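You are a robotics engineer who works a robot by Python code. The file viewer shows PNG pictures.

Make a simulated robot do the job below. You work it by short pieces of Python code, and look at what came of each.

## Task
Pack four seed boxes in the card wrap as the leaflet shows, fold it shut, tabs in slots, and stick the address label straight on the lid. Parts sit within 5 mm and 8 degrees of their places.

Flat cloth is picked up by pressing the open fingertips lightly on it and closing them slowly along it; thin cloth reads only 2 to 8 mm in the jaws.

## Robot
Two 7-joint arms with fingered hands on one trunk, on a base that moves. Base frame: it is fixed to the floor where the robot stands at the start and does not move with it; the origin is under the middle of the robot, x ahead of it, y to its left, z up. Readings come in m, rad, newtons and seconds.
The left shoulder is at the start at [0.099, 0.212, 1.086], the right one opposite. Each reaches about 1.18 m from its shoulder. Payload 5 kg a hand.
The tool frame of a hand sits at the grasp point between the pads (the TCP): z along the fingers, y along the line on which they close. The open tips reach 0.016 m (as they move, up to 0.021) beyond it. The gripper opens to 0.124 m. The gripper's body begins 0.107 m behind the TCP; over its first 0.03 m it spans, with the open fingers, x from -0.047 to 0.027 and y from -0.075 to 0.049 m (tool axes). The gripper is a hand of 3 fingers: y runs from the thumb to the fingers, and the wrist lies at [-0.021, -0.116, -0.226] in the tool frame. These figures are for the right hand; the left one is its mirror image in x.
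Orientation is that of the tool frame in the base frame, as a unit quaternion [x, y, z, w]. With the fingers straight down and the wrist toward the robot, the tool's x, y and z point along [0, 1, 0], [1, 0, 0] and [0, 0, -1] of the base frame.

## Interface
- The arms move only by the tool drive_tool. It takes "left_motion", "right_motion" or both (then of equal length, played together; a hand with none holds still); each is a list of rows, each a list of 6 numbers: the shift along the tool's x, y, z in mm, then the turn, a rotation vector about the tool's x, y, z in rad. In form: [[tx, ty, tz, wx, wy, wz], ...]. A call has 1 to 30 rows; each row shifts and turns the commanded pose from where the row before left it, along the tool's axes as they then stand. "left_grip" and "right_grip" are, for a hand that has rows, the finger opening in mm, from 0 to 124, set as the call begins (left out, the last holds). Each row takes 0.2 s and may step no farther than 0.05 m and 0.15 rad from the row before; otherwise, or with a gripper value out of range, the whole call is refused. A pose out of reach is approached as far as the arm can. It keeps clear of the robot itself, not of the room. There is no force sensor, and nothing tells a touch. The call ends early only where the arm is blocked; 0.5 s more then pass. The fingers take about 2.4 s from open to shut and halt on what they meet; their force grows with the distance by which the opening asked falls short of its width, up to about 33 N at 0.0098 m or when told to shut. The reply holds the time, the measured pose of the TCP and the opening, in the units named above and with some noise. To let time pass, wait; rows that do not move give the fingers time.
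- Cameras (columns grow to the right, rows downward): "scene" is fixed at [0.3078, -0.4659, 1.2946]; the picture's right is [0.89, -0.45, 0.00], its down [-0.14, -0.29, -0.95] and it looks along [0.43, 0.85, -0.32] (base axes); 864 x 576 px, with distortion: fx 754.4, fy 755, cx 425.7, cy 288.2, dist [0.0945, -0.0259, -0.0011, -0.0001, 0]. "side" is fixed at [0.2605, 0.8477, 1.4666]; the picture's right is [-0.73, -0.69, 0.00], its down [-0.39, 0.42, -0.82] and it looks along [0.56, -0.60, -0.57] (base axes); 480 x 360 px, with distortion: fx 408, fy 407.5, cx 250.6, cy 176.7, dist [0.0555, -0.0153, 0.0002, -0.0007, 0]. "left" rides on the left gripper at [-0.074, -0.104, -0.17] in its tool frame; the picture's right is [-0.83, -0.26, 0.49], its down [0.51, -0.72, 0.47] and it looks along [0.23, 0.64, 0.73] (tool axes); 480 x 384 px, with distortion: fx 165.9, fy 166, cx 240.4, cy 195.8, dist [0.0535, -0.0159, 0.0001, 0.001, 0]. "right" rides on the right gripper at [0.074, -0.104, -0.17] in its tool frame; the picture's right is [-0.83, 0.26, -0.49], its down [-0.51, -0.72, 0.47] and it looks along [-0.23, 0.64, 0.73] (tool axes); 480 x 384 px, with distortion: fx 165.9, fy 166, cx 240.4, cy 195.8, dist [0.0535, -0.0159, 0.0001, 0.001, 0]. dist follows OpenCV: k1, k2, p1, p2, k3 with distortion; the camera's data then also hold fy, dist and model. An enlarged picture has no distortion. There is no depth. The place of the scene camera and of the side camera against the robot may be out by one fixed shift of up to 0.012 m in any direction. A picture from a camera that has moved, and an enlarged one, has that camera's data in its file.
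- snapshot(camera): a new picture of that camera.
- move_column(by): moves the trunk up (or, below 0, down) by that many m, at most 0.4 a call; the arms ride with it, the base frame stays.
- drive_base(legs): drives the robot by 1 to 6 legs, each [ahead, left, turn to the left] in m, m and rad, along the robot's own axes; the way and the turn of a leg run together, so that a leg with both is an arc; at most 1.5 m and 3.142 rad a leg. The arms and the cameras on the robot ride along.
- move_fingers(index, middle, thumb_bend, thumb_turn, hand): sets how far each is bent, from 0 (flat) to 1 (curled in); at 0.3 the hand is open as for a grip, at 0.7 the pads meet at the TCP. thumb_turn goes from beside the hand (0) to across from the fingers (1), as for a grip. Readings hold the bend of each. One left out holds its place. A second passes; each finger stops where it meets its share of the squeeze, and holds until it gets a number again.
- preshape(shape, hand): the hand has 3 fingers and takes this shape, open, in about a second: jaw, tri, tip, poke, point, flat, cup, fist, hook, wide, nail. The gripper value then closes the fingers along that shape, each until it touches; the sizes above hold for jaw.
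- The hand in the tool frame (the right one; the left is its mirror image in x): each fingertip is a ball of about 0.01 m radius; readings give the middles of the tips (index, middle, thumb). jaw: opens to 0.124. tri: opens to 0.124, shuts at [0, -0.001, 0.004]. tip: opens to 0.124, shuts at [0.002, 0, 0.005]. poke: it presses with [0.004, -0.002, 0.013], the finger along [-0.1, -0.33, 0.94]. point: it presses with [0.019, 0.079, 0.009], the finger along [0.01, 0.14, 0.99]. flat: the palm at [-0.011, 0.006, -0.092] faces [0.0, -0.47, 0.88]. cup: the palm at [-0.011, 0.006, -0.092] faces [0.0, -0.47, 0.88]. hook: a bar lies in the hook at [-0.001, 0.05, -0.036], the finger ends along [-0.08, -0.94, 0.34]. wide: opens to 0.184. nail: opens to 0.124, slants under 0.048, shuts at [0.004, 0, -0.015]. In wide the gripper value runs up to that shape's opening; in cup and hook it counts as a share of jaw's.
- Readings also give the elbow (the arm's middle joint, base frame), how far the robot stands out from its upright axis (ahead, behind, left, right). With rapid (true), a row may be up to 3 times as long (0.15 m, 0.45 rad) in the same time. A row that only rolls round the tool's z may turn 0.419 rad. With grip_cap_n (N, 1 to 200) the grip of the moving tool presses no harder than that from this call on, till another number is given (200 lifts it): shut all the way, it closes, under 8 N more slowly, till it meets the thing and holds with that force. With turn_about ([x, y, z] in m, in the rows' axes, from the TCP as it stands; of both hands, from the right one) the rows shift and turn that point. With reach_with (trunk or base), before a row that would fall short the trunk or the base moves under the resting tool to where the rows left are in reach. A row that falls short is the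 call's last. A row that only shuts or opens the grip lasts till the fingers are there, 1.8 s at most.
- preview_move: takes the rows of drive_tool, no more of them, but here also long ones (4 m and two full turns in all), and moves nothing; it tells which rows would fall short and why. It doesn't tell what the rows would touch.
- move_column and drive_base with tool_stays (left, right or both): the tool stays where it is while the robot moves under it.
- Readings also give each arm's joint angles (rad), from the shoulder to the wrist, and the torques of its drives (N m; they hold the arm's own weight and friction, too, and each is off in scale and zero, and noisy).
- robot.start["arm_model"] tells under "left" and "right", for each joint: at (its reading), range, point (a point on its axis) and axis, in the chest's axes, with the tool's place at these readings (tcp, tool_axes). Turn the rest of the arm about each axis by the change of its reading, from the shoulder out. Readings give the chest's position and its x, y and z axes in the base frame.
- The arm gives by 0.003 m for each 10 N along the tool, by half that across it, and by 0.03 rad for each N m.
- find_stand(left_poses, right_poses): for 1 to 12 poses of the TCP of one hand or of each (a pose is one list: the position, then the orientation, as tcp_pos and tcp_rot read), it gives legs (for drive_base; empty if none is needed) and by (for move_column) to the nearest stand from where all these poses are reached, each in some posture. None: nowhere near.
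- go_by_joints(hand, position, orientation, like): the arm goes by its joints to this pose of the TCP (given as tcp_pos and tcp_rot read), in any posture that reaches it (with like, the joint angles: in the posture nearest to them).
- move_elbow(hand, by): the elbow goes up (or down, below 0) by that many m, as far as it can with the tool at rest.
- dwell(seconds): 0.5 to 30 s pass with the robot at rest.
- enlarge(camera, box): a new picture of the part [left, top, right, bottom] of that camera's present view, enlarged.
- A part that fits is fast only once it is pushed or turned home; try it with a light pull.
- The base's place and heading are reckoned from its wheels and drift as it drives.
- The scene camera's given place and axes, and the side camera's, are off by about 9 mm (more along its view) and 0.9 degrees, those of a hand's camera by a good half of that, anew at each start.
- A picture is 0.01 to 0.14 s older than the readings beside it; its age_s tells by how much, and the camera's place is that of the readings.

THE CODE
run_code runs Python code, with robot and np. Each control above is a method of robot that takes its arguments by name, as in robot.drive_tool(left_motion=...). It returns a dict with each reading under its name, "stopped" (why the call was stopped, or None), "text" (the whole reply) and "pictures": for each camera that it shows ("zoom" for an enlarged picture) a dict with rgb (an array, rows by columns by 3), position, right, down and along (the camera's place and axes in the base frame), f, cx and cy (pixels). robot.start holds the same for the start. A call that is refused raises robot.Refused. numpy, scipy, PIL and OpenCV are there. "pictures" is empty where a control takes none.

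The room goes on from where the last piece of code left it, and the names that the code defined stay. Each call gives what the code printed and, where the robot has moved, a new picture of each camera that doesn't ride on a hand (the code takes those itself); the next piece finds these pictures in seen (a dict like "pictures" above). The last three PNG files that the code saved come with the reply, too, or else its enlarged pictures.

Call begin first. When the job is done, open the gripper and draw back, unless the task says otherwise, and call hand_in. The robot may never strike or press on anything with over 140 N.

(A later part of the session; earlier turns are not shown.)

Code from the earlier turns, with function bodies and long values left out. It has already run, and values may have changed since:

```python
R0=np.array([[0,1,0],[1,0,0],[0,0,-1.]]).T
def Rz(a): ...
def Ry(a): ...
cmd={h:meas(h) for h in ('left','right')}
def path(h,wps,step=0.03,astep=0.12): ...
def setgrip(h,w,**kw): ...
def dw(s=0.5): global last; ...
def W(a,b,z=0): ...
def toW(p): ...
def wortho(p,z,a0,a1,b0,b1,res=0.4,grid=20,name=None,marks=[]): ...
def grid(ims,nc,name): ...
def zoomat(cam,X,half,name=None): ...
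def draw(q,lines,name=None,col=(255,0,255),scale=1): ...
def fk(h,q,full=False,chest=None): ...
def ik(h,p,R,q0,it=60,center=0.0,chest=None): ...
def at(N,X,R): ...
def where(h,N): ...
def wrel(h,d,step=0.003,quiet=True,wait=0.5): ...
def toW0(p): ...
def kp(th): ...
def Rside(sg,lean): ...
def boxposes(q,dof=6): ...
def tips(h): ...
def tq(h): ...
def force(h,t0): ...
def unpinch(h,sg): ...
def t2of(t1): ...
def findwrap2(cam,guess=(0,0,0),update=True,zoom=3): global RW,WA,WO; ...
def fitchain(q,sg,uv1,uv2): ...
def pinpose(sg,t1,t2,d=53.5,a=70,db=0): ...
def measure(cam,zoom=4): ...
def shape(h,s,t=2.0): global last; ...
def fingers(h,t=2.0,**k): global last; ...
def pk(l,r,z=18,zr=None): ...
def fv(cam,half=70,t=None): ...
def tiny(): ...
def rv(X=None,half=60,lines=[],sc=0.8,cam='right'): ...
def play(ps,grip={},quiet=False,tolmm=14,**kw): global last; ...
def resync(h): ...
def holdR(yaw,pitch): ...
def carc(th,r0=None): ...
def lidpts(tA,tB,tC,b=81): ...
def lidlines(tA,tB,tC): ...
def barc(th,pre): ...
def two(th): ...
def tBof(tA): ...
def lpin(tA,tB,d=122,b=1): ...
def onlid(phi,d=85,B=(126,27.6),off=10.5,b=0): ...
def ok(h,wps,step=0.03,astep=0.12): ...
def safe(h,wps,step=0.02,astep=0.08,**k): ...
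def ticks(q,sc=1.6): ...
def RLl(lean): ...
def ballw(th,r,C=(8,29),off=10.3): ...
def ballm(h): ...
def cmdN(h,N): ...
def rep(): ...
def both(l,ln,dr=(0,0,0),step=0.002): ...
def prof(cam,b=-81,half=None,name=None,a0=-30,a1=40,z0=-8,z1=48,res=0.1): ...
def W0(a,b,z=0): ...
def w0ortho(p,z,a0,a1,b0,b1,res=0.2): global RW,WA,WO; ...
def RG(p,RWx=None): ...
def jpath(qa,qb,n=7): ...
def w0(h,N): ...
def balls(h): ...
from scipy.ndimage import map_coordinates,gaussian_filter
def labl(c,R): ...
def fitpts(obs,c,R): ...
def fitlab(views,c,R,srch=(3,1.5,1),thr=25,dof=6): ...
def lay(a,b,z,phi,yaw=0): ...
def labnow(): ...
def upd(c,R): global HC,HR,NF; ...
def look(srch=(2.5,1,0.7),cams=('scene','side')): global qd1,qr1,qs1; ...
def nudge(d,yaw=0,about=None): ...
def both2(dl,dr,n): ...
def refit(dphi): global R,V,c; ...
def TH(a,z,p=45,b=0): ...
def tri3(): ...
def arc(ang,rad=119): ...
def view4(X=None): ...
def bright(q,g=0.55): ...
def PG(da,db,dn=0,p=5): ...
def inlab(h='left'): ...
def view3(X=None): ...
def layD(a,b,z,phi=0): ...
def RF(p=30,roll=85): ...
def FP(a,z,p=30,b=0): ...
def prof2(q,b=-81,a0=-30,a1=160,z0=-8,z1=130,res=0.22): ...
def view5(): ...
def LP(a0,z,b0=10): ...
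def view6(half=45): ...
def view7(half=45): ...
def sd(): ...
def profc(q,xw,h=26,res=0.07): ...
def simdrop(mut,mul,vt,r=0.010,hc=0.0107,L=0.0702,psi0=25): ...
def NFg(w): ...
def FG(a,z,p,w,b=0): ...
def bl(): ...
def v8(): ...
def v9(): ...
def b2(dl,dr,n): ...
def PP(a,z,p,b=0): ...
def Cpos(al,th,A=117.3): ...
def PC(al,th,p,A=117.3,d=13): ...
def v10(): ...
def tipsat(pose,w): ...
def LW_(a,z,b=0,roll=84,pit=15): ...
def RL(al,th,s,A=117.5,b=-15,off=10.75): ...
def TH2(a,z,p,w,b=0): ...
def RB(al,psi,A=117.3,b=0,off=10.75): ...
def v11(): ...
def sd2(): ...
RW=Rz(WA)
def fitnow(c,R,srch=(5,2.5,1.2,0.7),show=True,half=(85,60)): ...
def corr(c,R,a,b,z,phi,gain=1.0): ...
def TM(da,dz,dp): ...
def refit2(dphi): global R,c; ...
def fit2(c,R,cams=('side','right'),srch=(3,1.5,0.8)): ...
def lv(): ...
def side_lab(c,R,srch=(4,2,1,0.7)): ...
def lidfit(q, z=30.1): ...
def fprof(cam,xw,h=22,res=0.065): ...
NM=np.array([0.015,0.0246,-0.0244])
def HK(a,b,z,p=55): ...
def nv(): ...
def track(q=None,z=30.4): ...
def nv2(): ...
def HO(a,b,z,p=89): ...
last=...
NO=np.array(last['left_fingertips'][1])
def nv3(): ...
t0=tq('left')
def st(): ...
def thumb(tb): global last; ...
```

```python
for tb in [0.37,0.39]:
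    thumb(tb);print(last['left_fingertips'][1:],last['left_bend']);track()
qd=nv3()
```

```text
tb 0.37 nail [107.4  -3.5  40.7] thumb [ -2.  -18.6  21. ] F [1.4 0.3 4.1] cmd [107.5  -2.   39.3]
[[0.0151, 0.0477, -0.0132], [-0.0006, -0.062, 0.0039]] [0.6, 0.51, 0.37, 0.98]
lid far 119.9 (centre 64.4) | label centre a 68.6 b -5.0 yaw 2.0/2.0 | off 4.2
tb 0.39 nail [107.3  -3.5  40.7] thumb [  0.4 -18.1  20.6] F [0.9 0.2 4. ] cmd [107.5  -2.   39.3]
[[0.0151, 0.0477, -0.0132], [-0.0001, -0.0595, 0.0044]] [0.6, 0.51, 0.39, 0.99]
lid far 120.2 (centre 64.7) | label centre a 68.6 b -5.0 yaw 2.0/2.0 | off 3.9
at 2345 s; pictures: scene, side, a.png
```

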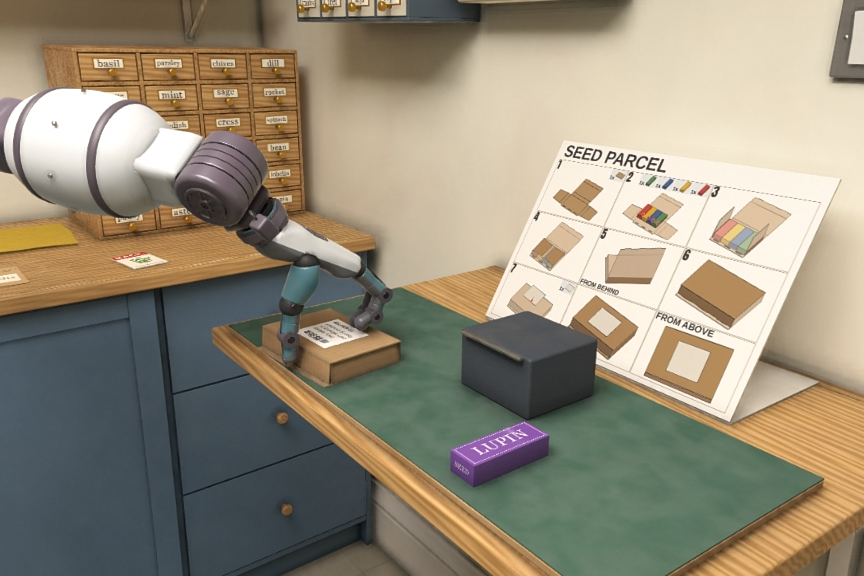

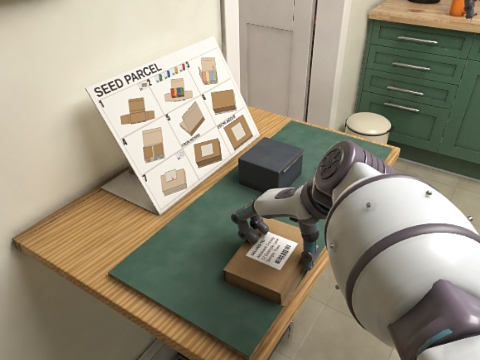

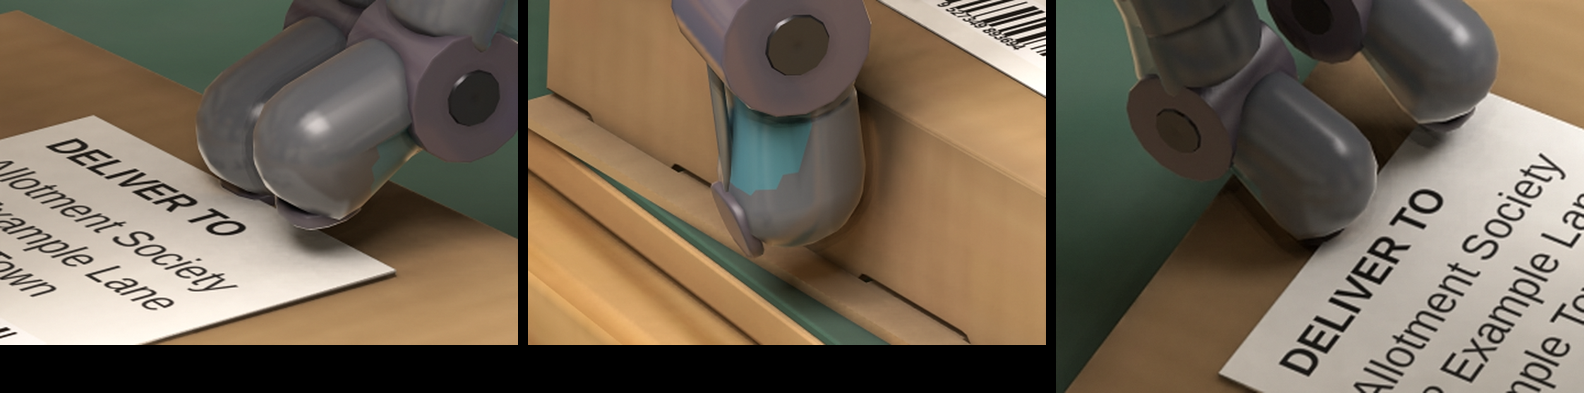

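```python
qd=zoomat('side',W(70,0,30),65);qs=zoomat('scene',W(70,0,30),80)
grid([wortho(qd,30.4,-10,145,-95,95,0.24,20),wortho(qs,30.4,-10,145,-95,95,0.24,20)],2,'a.png')
```

```text
at 2345 s; pictures: a.png
```

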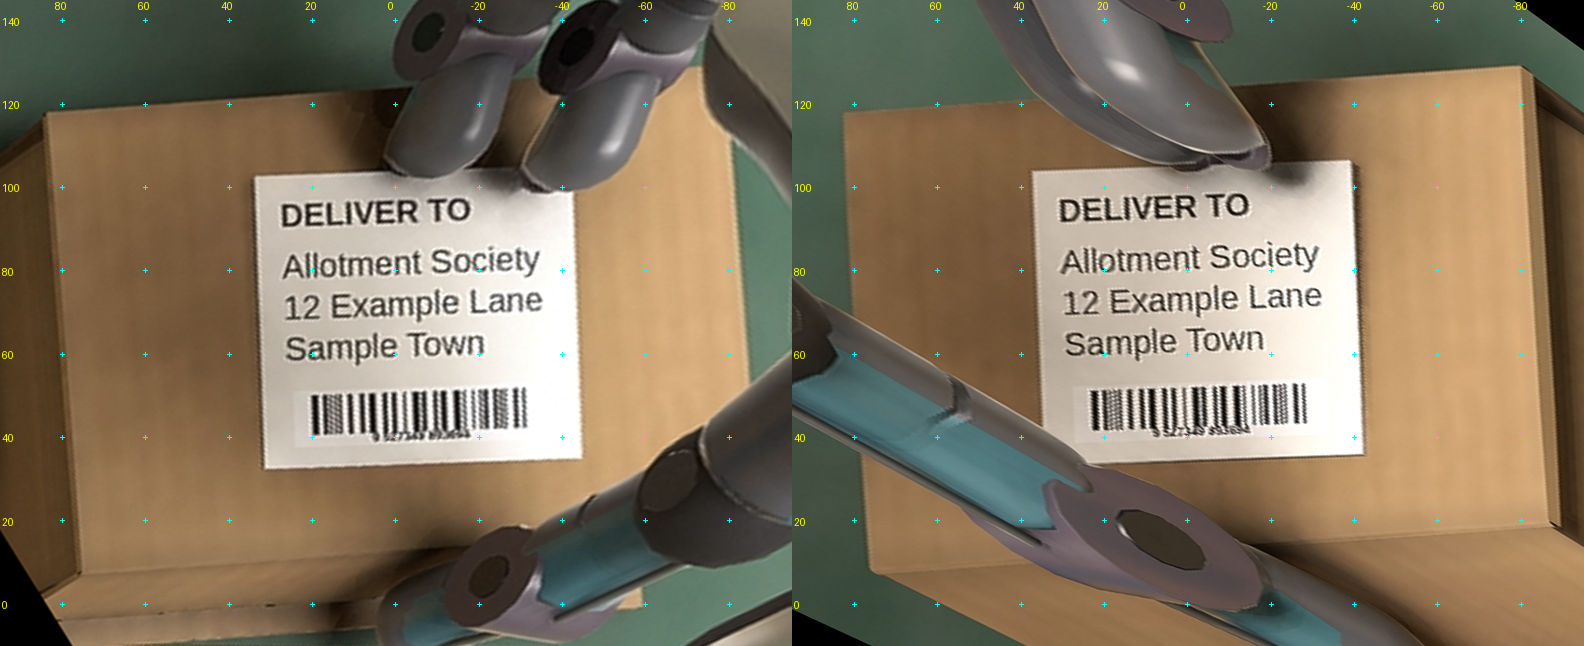

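```python
thumb(0.33);thumb(0.26)
wrel('left',[0.5,0,1.3],0.003,wait=0.6);st()
wrel('left',[2,0,0.4],0.002,wait=0.6);st()
wrel('left',[2,0,0.4],0.002,wait=0.6);st()
def top2(name='a.png'):
    qd=zoomat('side',W(70,0,30),65);qs=zoomat('scene',W(70,0,30),80)
    grid([wortho(qd,30.4,-10,145,-95,95,0.24,20),wortho(qs,30.4,-10,145,-95,95,0.24,20)],2,name);return qd,qs
qd,qs=top2('b.png');nv3();
```

```text
tb 0.33 nail [107.3  -3.5  40.7] thumb [ -7.6 -17.2  22. ] F [2.1 0.5 3. ] cmd [107.5  -2.   39.3]
tb 0.26 nail [107.3  -3.5  40.7] thumb [-16.2 -18.7  23.5] F [1.8 0.4 3.6] cmd [107.5  -2.   39.3]
nail [106.9  -3.   39.8] thumb [-16.6 -18.1  23.7] F [ 1.4 -0.9  3. ] cmd [108.   -2.   40.6]
nail [111.2  -0.6  41.3] thumb [-12.3 -15.6  26. ] F [-1.2  1.3  1.6] cmd [110.  -2.  41.]
nail [111.3  -1.5  41. ] thumb [-12.2 -16.6  25.7] F [0.6 0.6 0.8] cmd [112.   -2.   41.4]
at 2351 s; pictures: scene, side, b.png, a.png
```

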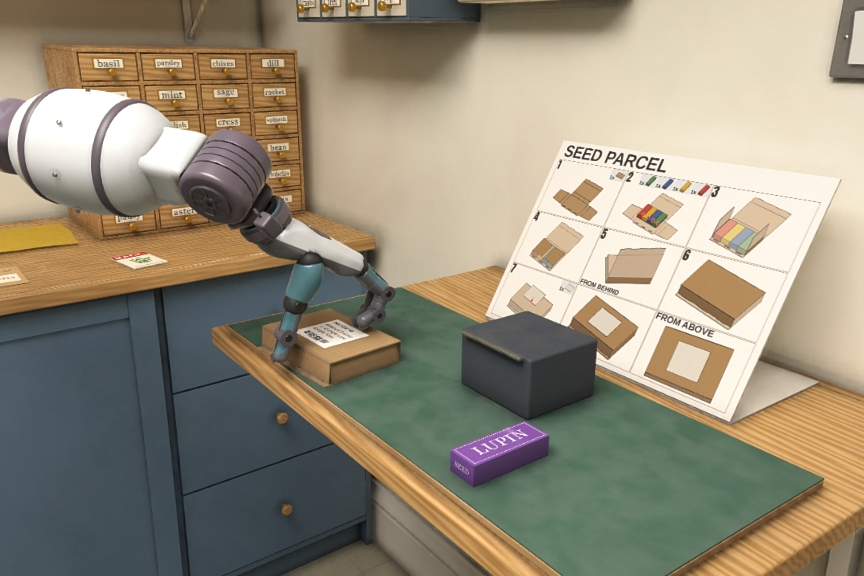

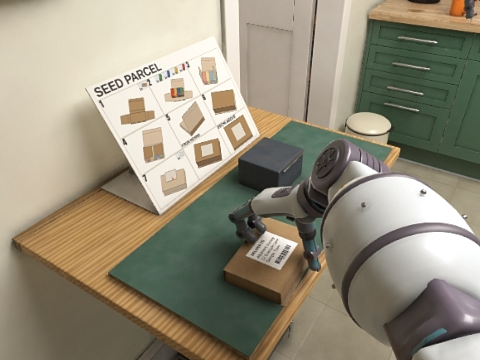

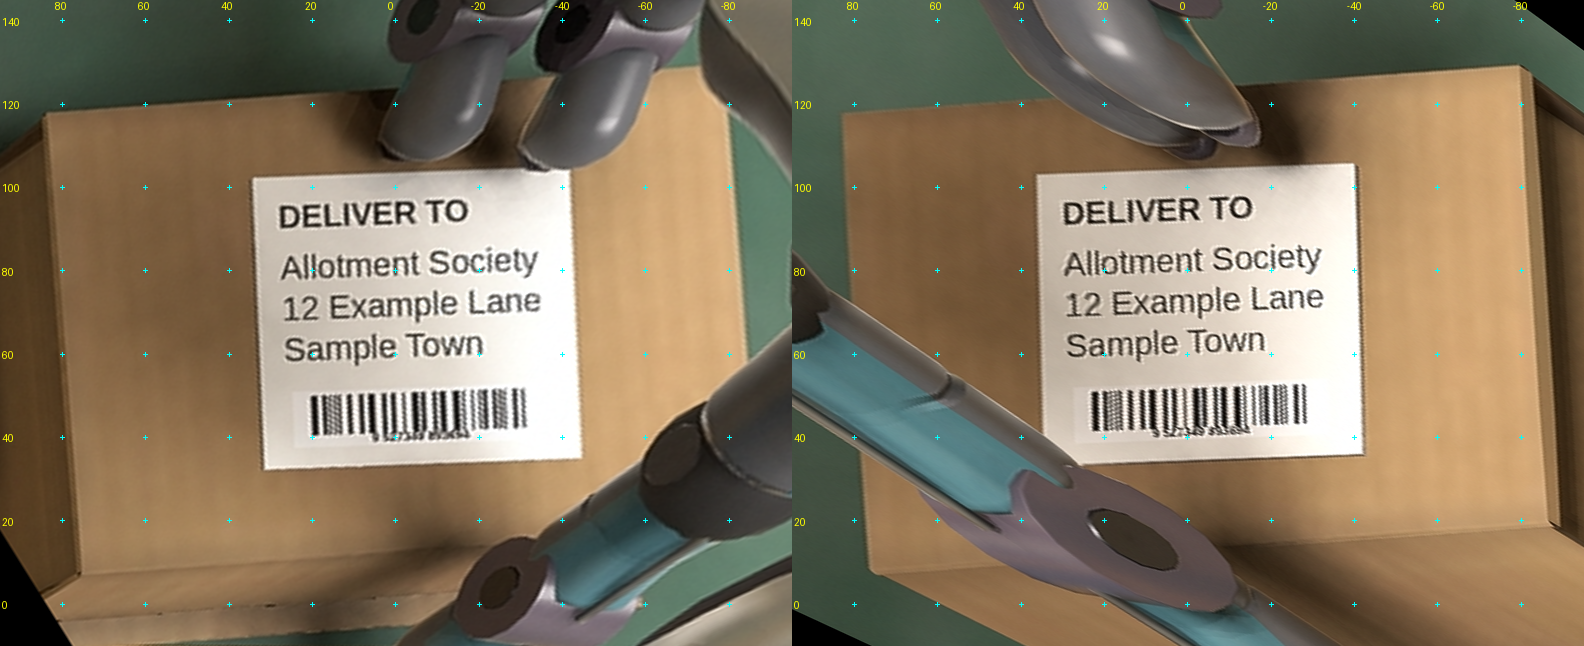

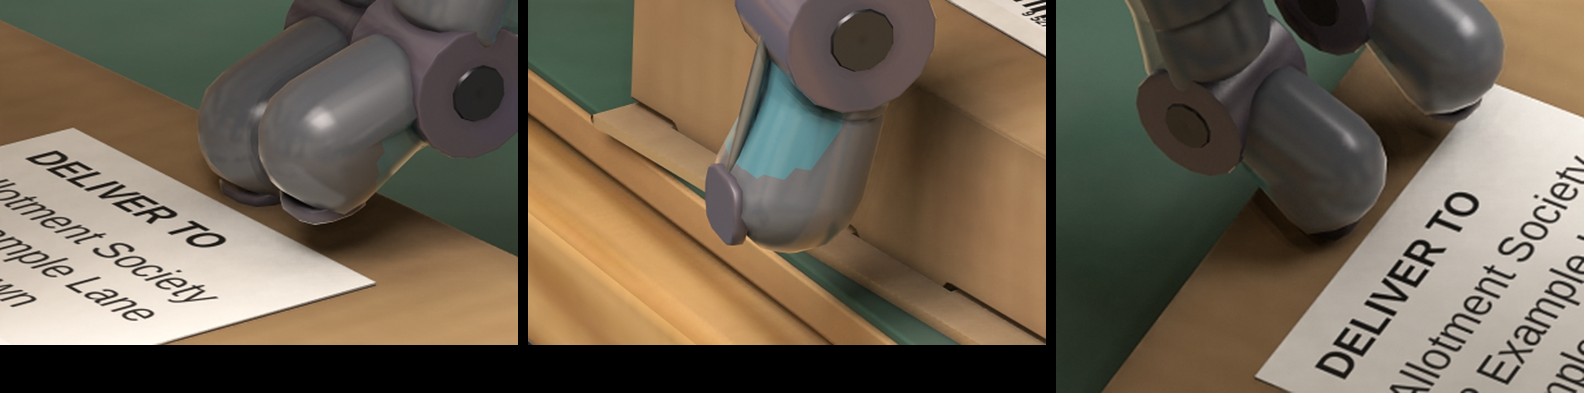

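```python
wrel('left',[0,0,12],0.004,wait=0)
safe('left',[HO(112,-2,100),HO(150,60,170)],0.02,0.1,quiet=True);dw(1.0)
qd=zoomat('side',W(70,0,30),65);qs=zoomat('scene',W(70,0,30),80);ql=zoomat('left',W(68,0,30),75)
grid([wortho(qd,30.4,-10,145,-95,95,0.24,20),wortho(qs,30.4,-10,145,-95,95,0.24,20),wortho(ql,30.4,-10,145,-95,95,0.24,20)],2,'a.png')
```

```text
at 2356 s; pictures: scene, side, a.png
```

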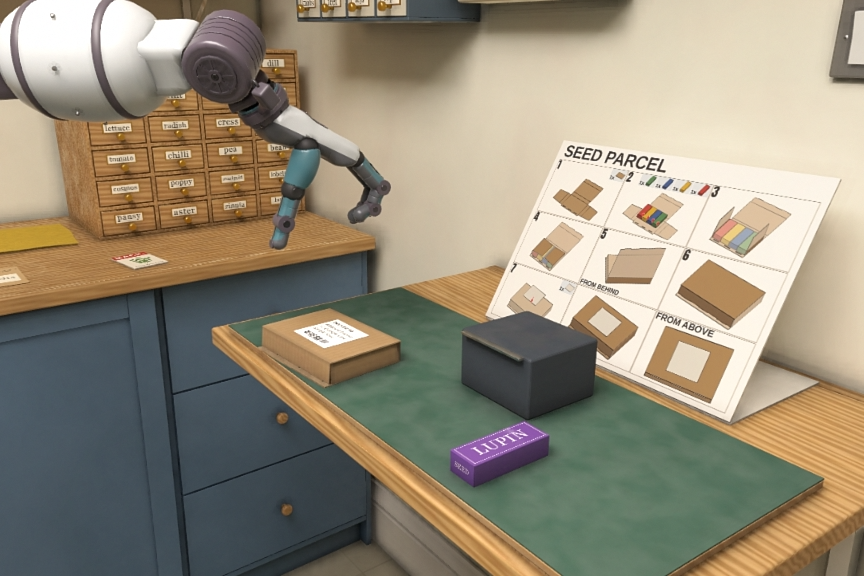

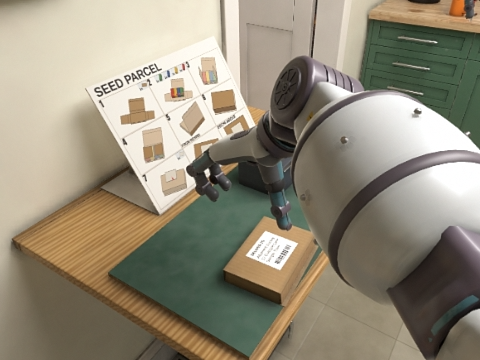

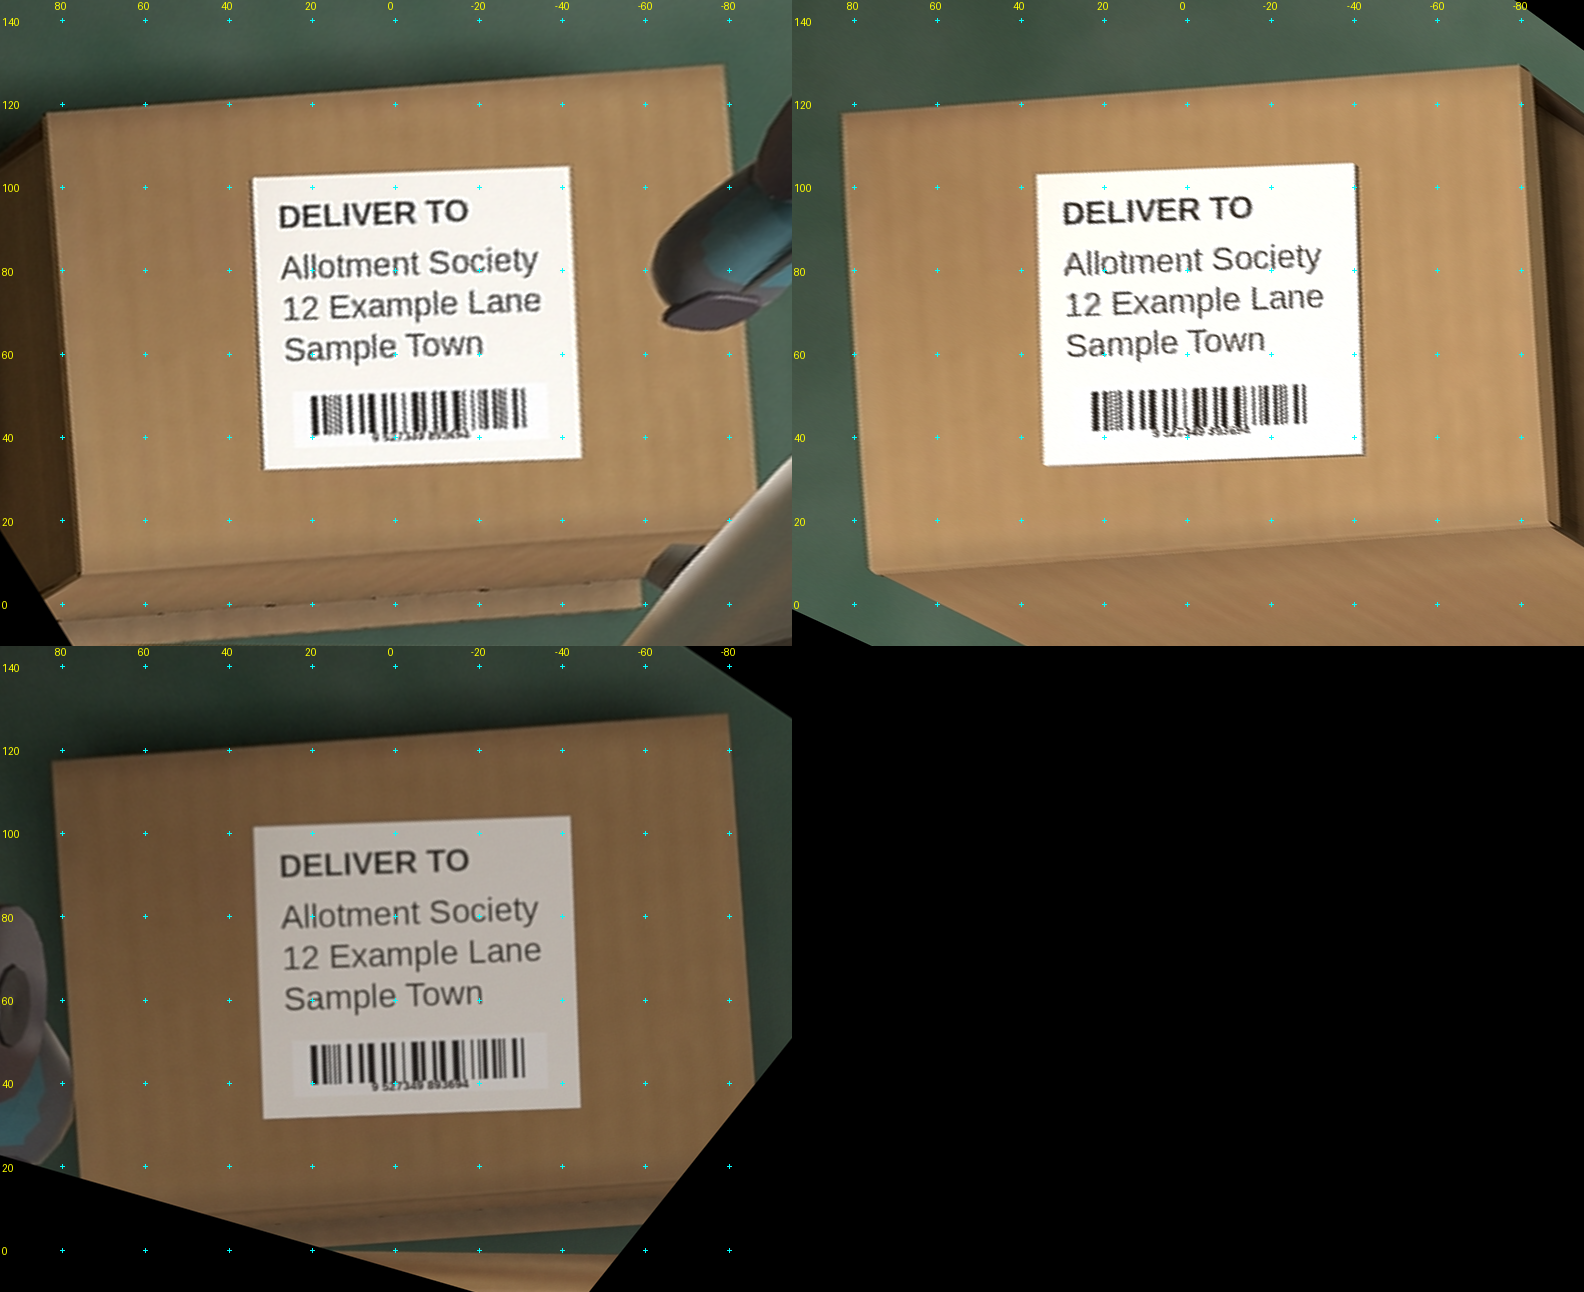

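```python
def RY(p,yaw): return RW@Rz(yaw)@Ry(-90+p)@R0
print(np.allclose(RY(55,0),RG(55,RW)))
def HY(a,b,z,p=55,yaw=-86,N=NM): return at(N,W(a,b,z),RY(p,yaw))
q=np.array(last['left_joint angles']);print(q)
for wps in ([HY(120,20,170,75,-45),HY(92,-52,120,55),HY(92,-52,41,55)],[HY(120,20,170,89,-45),HY(92,-52,120,89),HY(92,-52,41,89)]):
    print(ok('left',wps))
    qq=q.copy()
    for p_,R_ in path('left',wps,0.03,0.12): qq,e=ik('left',p_,R_,qq)
    _,_,ps,ax=fk('left',qq,True);print(qq.round(2),e,[toW(x).round(0) for x in ps[3:]])
```

```text
True
[ 1.065  1.482 -0.651  2.103  1.031 -1.155  0.864]
every row is in reach
[ 0.9   1.25 -0.8   1.55  2.64 -1.05 -1.7 ] 2.1911762004492438e-06 [array([-320.,  314.,  252.]), array([-184.,  293.,  205.]), array([ 82., 178., 125.]), array([ 86., 126., 108.])]
every row is in reach
[ 1.01  1.22 -0.71  1.75  1.84 -1.17 -1.04] 1.7950058013741429e-06 [array([-299.,  306.,  257.]), array([-163.,  257.,  245.]), array([ 88.,  92., 240.]), array([ 91.,  58., 196.])]
at 2356 s; pictures: scene, side
```

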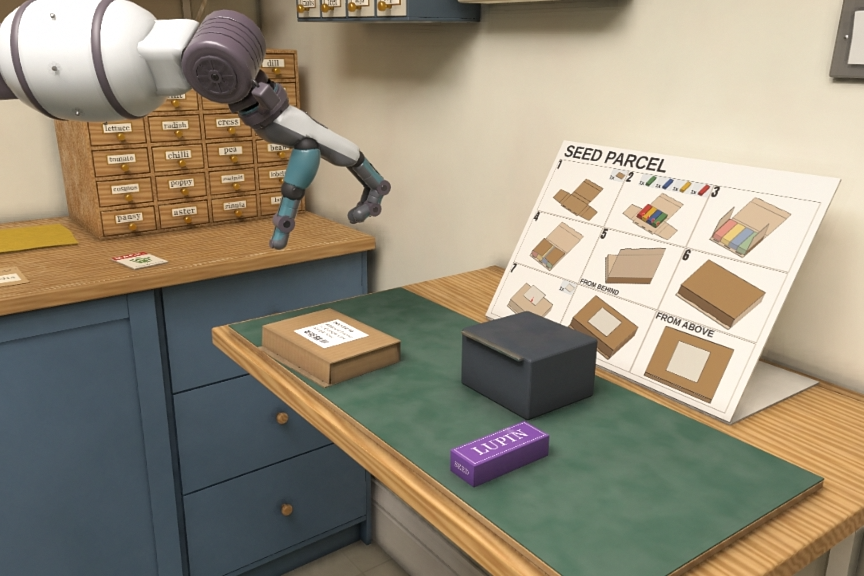

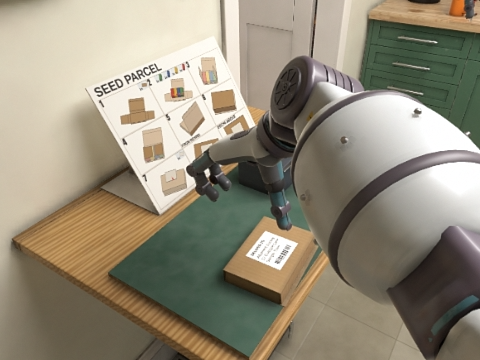

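```python
shape('left','hook',3.0)
for w in [104,100,96,92,88,84,100]:
    setgrip('left',w,quiet=True);dw(0.8);print(w,np.array(last['left_fingertips'])*1000)
```

```text
104 [[-11.6  31.  -25.1]
 [ 14.   35.1 -17.5]
 [-61.9  59.9 -52.1]]
100 [[-12.1  29.3 -25.3]
 [ 14.7  33.4 -19. ]
 [-61.9  59.9 -52.1]]
96 [[-11.7  27.2 -27.1]
 [ 14.1  29.8 -19.4]
 [-61.9  59.9 -52.1]]
92 [[-10.5  25.8 -27.7]
 [ 13.9  27.5 -20.2]
 [-61.9  59.9 -52.1]]
88 [[-11.2  23.9 -29.4]
 [ 13.9  26.  -22.4]
 [-61.9  59.9 -52.1]]
84 [[-10.6  22.1 -32.2]
 [ 14.   24.9 -24.7]
 [-61.9  59.9 -52.1]]
100 [[-10.5  28.3 -26.6]
 [ 14.   31.9 -19.6]
 [-61.9  59.9 -52.1]]
at 2369 s; pictures: scene, side
```

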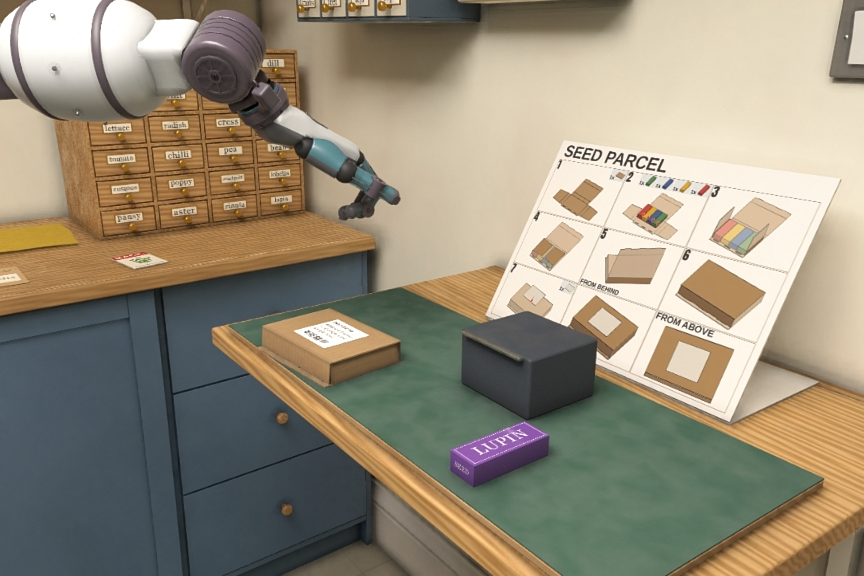

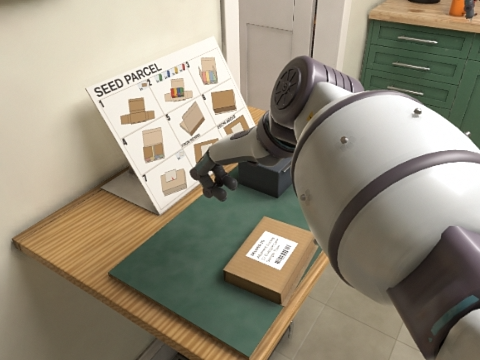

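```python
setgrip('left',107,quiet=True);dw(0.5);setgrip('left',104,quiet=True);dw(0.8)
N2=np.array([0.014,0.035,-0.0176])
safe('left',[HY(120,20,170,80,-45,N2),HY(88,-51,110,70,-86,N2)],0.025,0.1,quiet=True)
safe('left',[HY(88,-51,48,70,-86,N2)],0.012,0.1,quiet=True);dw(0.6);t0=tq('left')
def st(): print('nail',where('left',np.array(last['left_fingertips'][1])),'F',force('left',t0),'cmd',toW(cmd['left'][0]+cmd['left'][1]@N2).round(1))
st();print(bl())
for i in range(3):
    wrel('left',[0,0,-2],0.003,wait=0.6);st()
def nv4():
    Xn=balls('left')[1][0]+np.array([0,0,-0.008])
    qd=zoomat('side',W(70,0,30),65);qs=zoomat('scene',W(70,0,30),80)
    grid([draw(zoomat('left',Xn,25),[],scale=1.2),draw(zoomat('scene',Xn,25),[],scale=0.8),wortho(qd,30.4,-10,145,-95,95,0.28,20),wortho(qs,30.4,-10,145,-95,95,0.28,20)],2,'a.png')
nv4()
```

```text
nail [ 86.9 -50.1  47.2] F [0. 0. 0.] cmd [ 88. -51.  48.]
[array([ 62.5, -45.5,  53.2]), array([ 86.9, -50.1,  47.2]), array([ 12.9, -67.2,  88.7])]
nail [ 88.1 -50.7  44.9] F [ 0.5 -0.1  1. ] cmd [ 88. -51.  46.]
nail [ 87.3 -50.4  42.1] F [-0.1  0.9  1.1] cmd [ 88. -51.  44.]
nail [ 90.4 -50.8  40.1] F [0.1 0.3 2.3] cmd [ 88. -51.  42.]
at 2381 s; pictures: scene, side, a.png
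```

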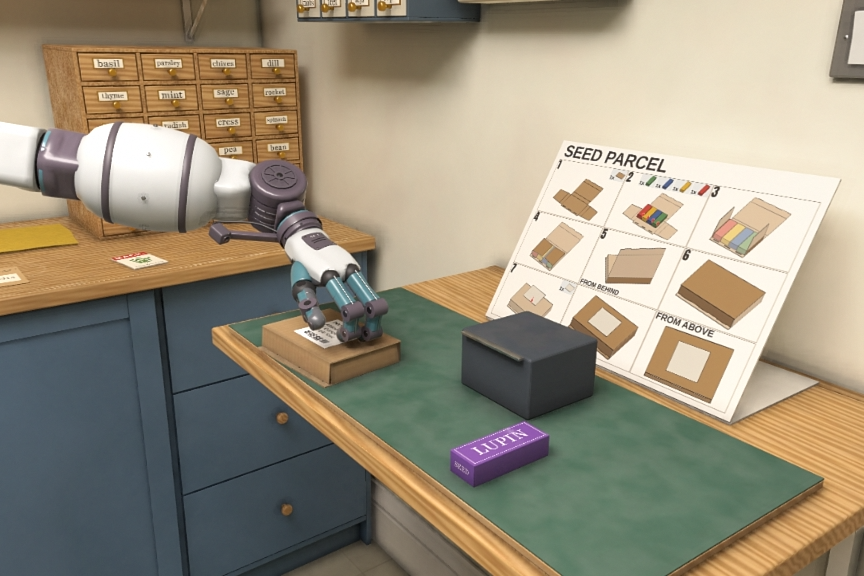

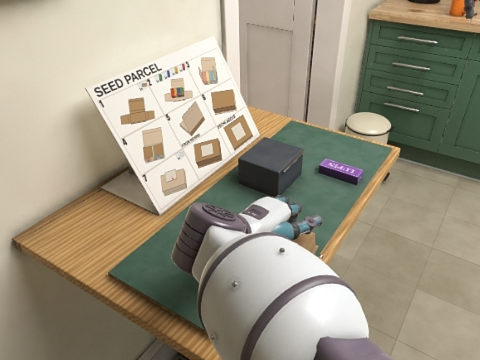

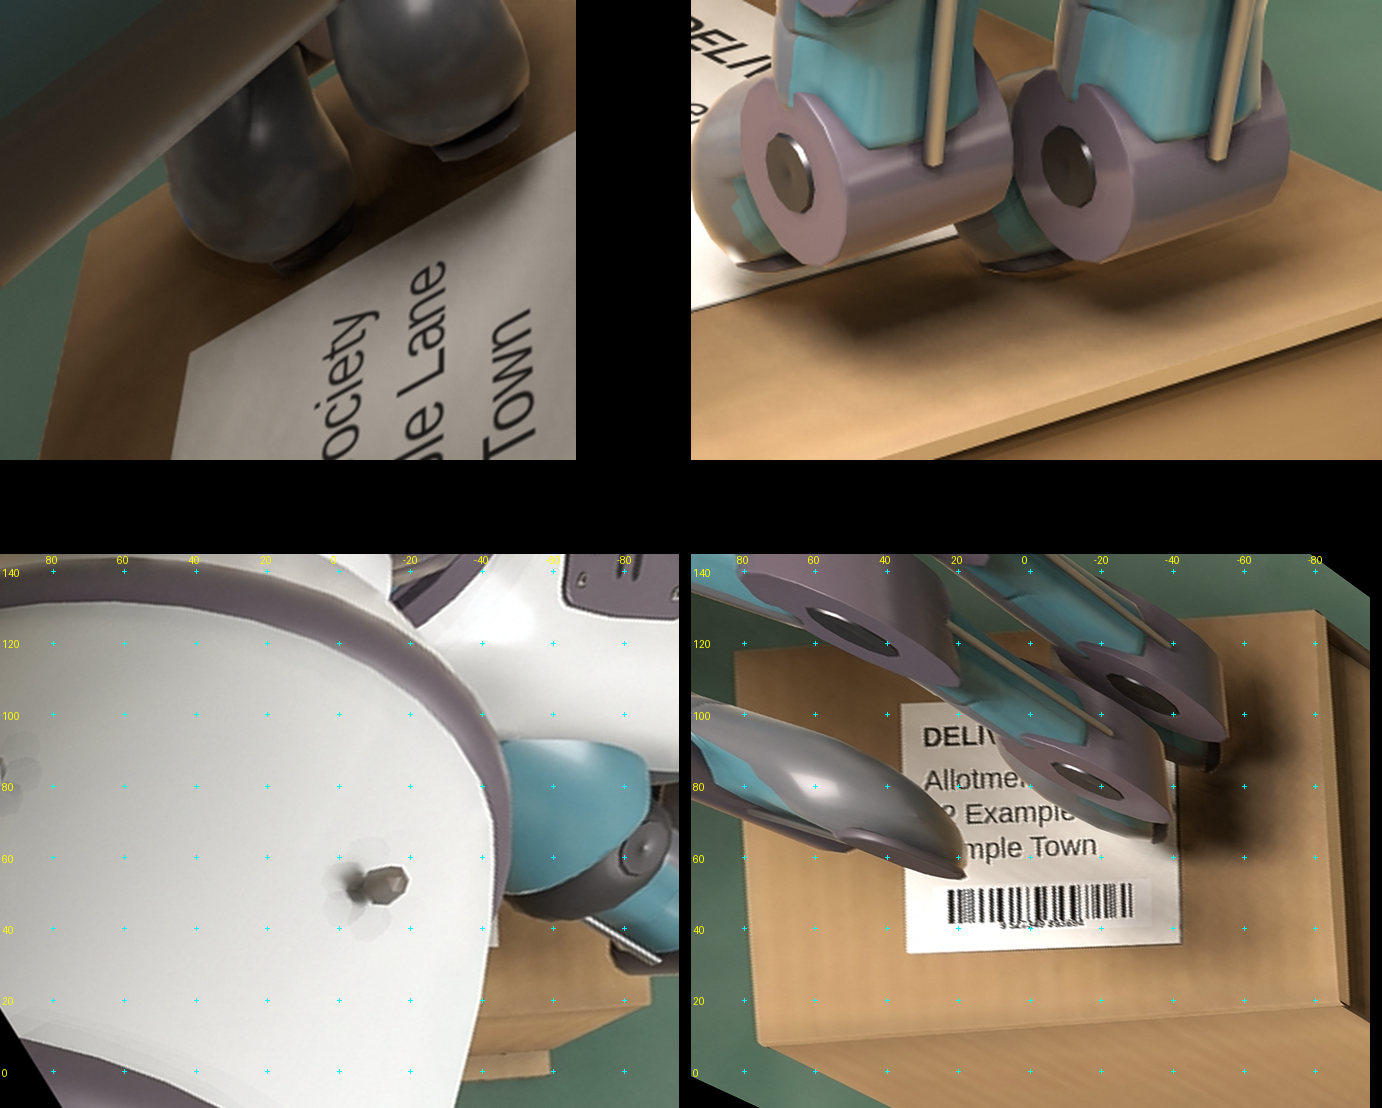

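```python
def trk2():
    q=zoomat('scene',W(70,0,30),80);res=0.1
    im=np.array(wortho(q,30.4,0,135,-95,95,res,0)).astype(float)
    bl_=gaussian_filter(im[...,2]/(im[...,0]+1),2);rg=gaussian_filter((im[...,0]-im[...,1])/(im[...,0]+1),2)
    A=lambda r:135-r*res;Bc=lambda k:95-k*res;ra=lambda a:int((135-a)/res);cb=lambda b:int((95-b)/res)
    near=lambda b0,b1:A(ra(39)+np.gradient(bl_[ra(39):ra(24),cb(b1):cb(b0)].mean(1)).argmin())
    left=lambda a0,a1:Bc(cb(48)+np.gradient(bl_[ra(a1):ra(a0),cb(48):cb(29)].mean(0)).argmax())
    lidl=lambda a0,a1:Bc(cb(90)+np.gradient(rg[ra(a1):ra(a0),cb(90):cb(68)].mean(0)).argmax())
    n1,n2=near(26,30),near(-36,-32);l1=left(42,46);L1,L2=lidl(15,19),lidl(42,46)
    print('label near edge %.1f %.1f yaw %.2f | left edge@44 %.1f | lid left %.1f %.1f | gap %.1f'%(n1,n2,np.degrees(np.arctan2(n2-n1,62)),l1,L1,L2,L2-l1))
trk2()
for w in [101,98]:
    setgrip('left',w,quiet=True);dw(0.7);print(w,end=' ');st();trk2()
nv4()
```

```text
label near edge 33.4 35.8 yaw 2.22 | left edge@44 35.0 | lid left 77.7 79.6 | gap 44.6
101 nail [ 89.5 -49.2  41.1] F [-0.3  0.8  1.2] cmd [ 88. -51.  42.]
label near edge 33.4 35.8 yaw 2.22 | left edge@44 35.1 | lid left 77.7 79.7 | gap 44.6
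98 nail [ 88.6 -47.3  41.2] F [ 0.2 -0.   0.8] cmd [ 88. -51.  42.]
label near edge 33.5 35.8 yaw 2.12 | left edge@44 35.2 | lid left 77.7 79.7 | gap 44.5
at 2383 s; pictures: scene, side, a.png
```

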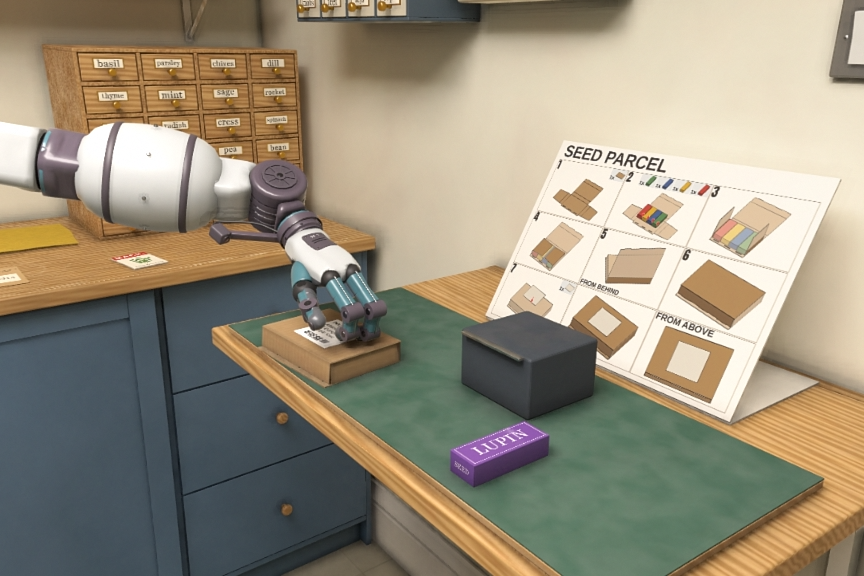

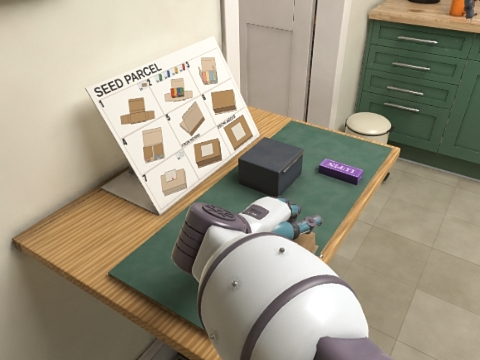

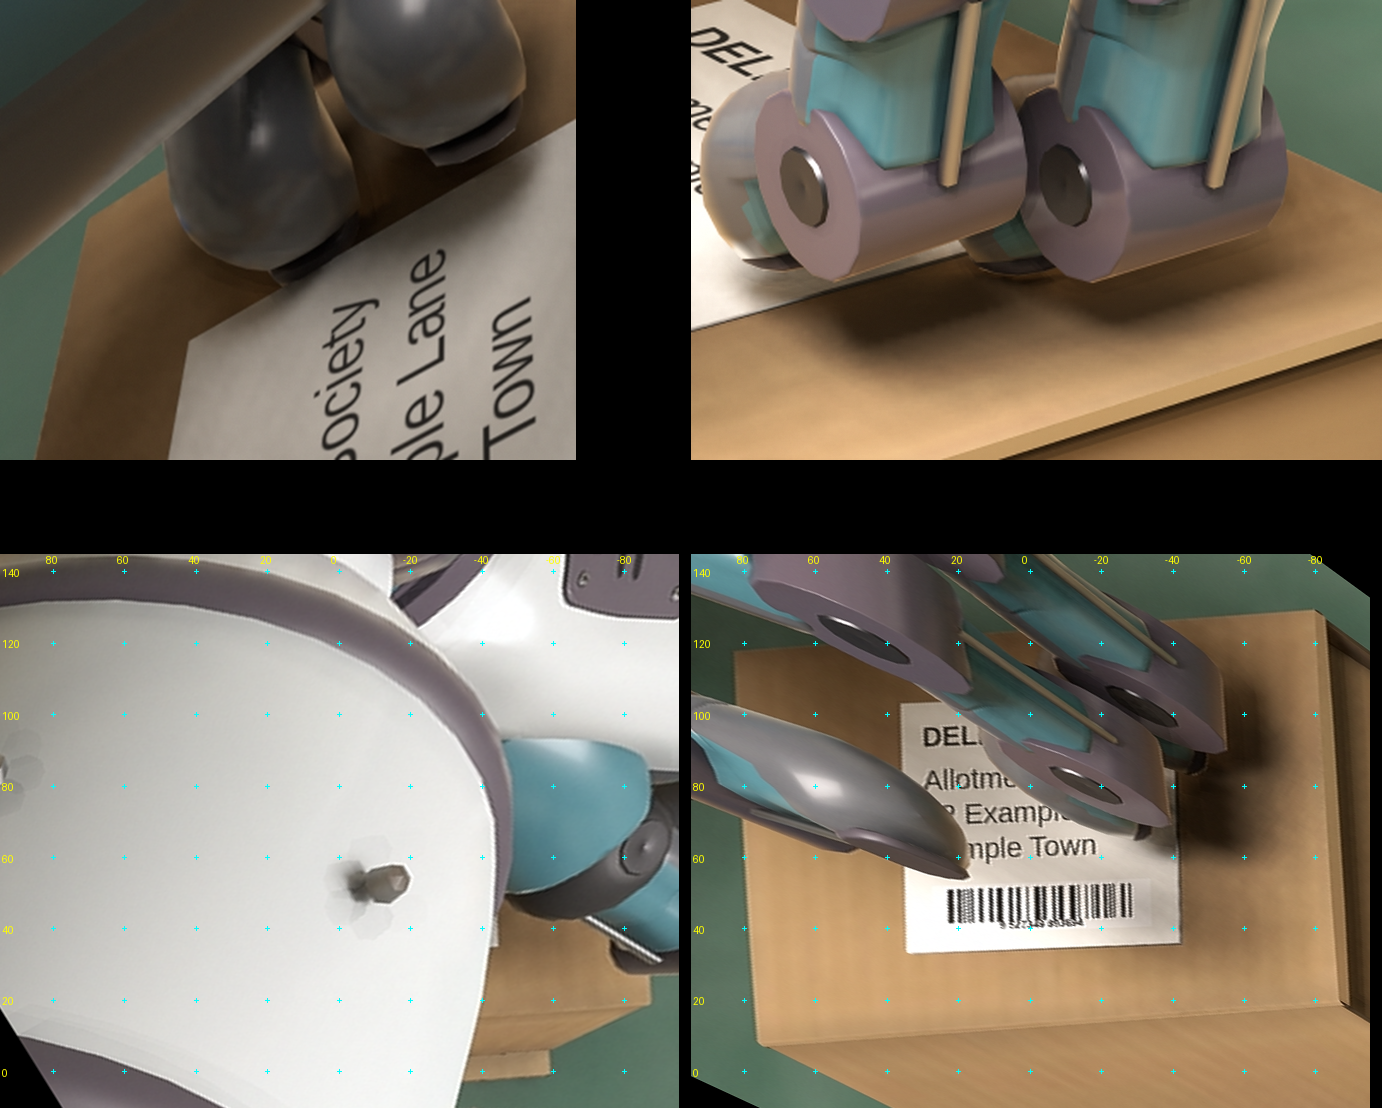

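```python
for w in [95]:
    setgrip('left',w,quiet=True);dw(0.7);print(w,end=' ');st();trk2()
nv4()
```

```text
95 nail [ 88.7 -45.8  41.6] F [0.1 1.2 0.7] cmd [ 88. -51.  42.]
label near edge 33.4 35.8 yaw 2.22 | left edge@44 35.2 | lid left 77.8 79.7 | gap 44.5
at 2385 s; pictures: scene, side, a.png
```

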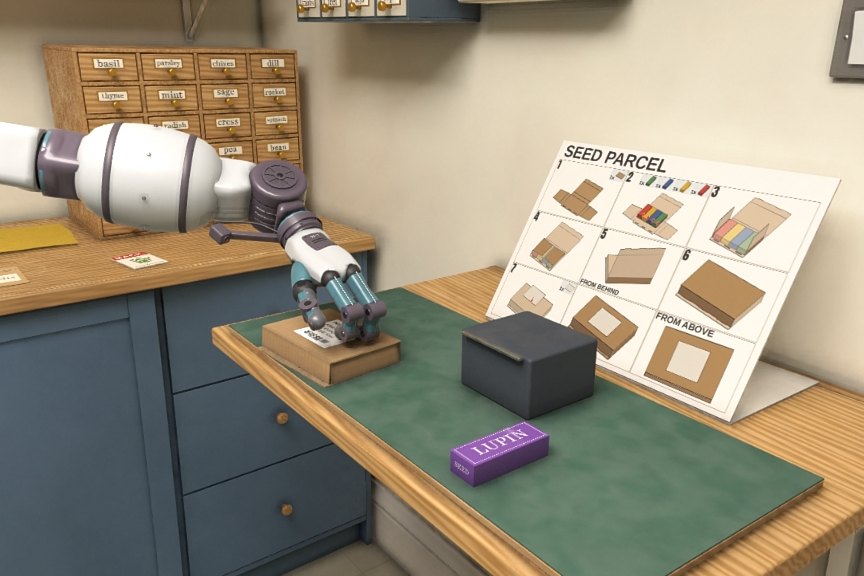

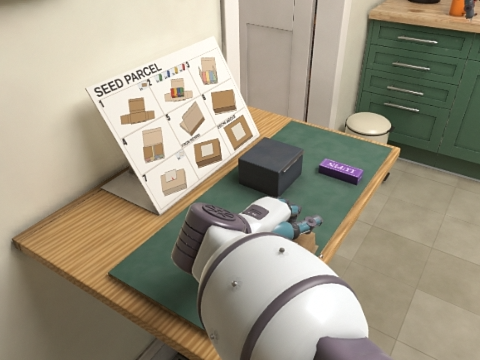

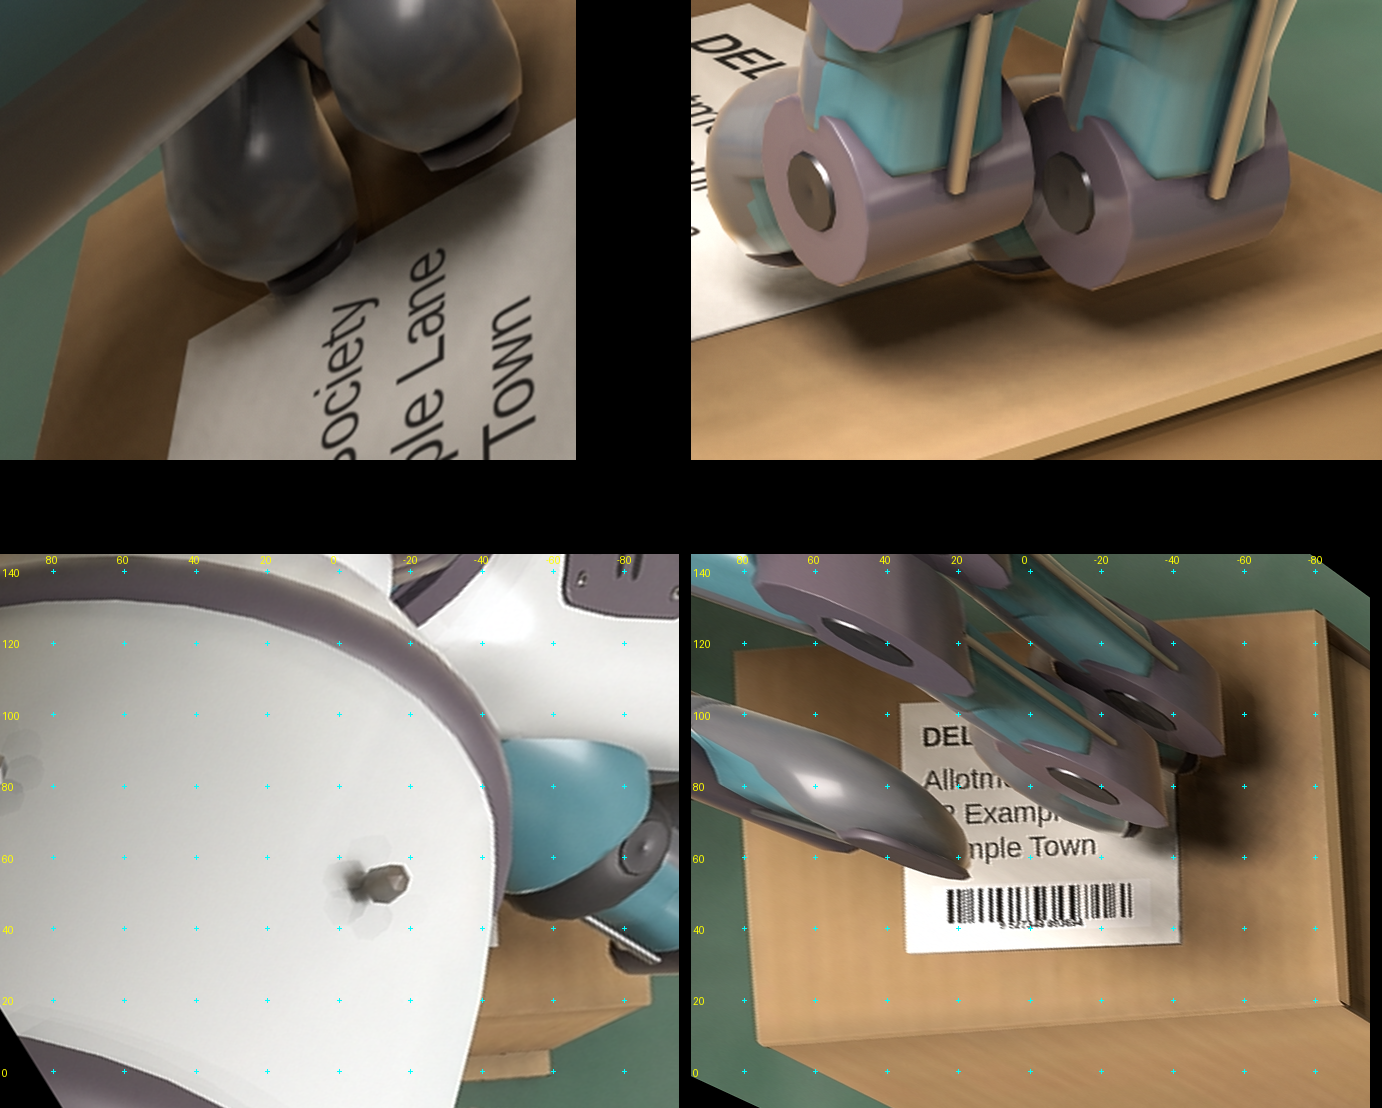

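```python
setgrip('left',107,quiet=True);dw(0.5)
safe('left',[HY(88,-52,50,70,-86,N2),HY(88,-52,50,62,-86,N2)],0.005,0.05,quiet=True)
setgrip('left',104,quiet=True);dw(0.8);t0=tq('left');st()
for dz in [-4,-2,-2,-1]:
    wrel('left',[0,0,dz],0.003,wait=0.6);st()
trk2();nv4()
```

```text
nail [ 89.4 -51.8  49.4] F [0. 0. 0.] cmd [ 88. -52.  50.]
nail [ 88.1 -51.7  46. ] F [-1.   0.9  0.3] cmd [ 88. -52.  46.]
nail [ 91.1 -52.7  42.1] F [ 0.   0.3 -0.2] cmd [ 88. -52.  44.]
nail [ 89.4 -51.6  42.2] F [-0.7  0.6  2.8] cmd [ 88. -52.  42.]
nail [ 89.5 -53.2  41.9] F [ 1.9 -0.   4.1] cmd [ 88. -52.  41.]
label near edge 33.4 35.7 yaw 2.12 | left edge@44 35.1 | lid left 77.6 79.5 | gap 44.4
at 2393 s; pictures: scene, side, a.png
```

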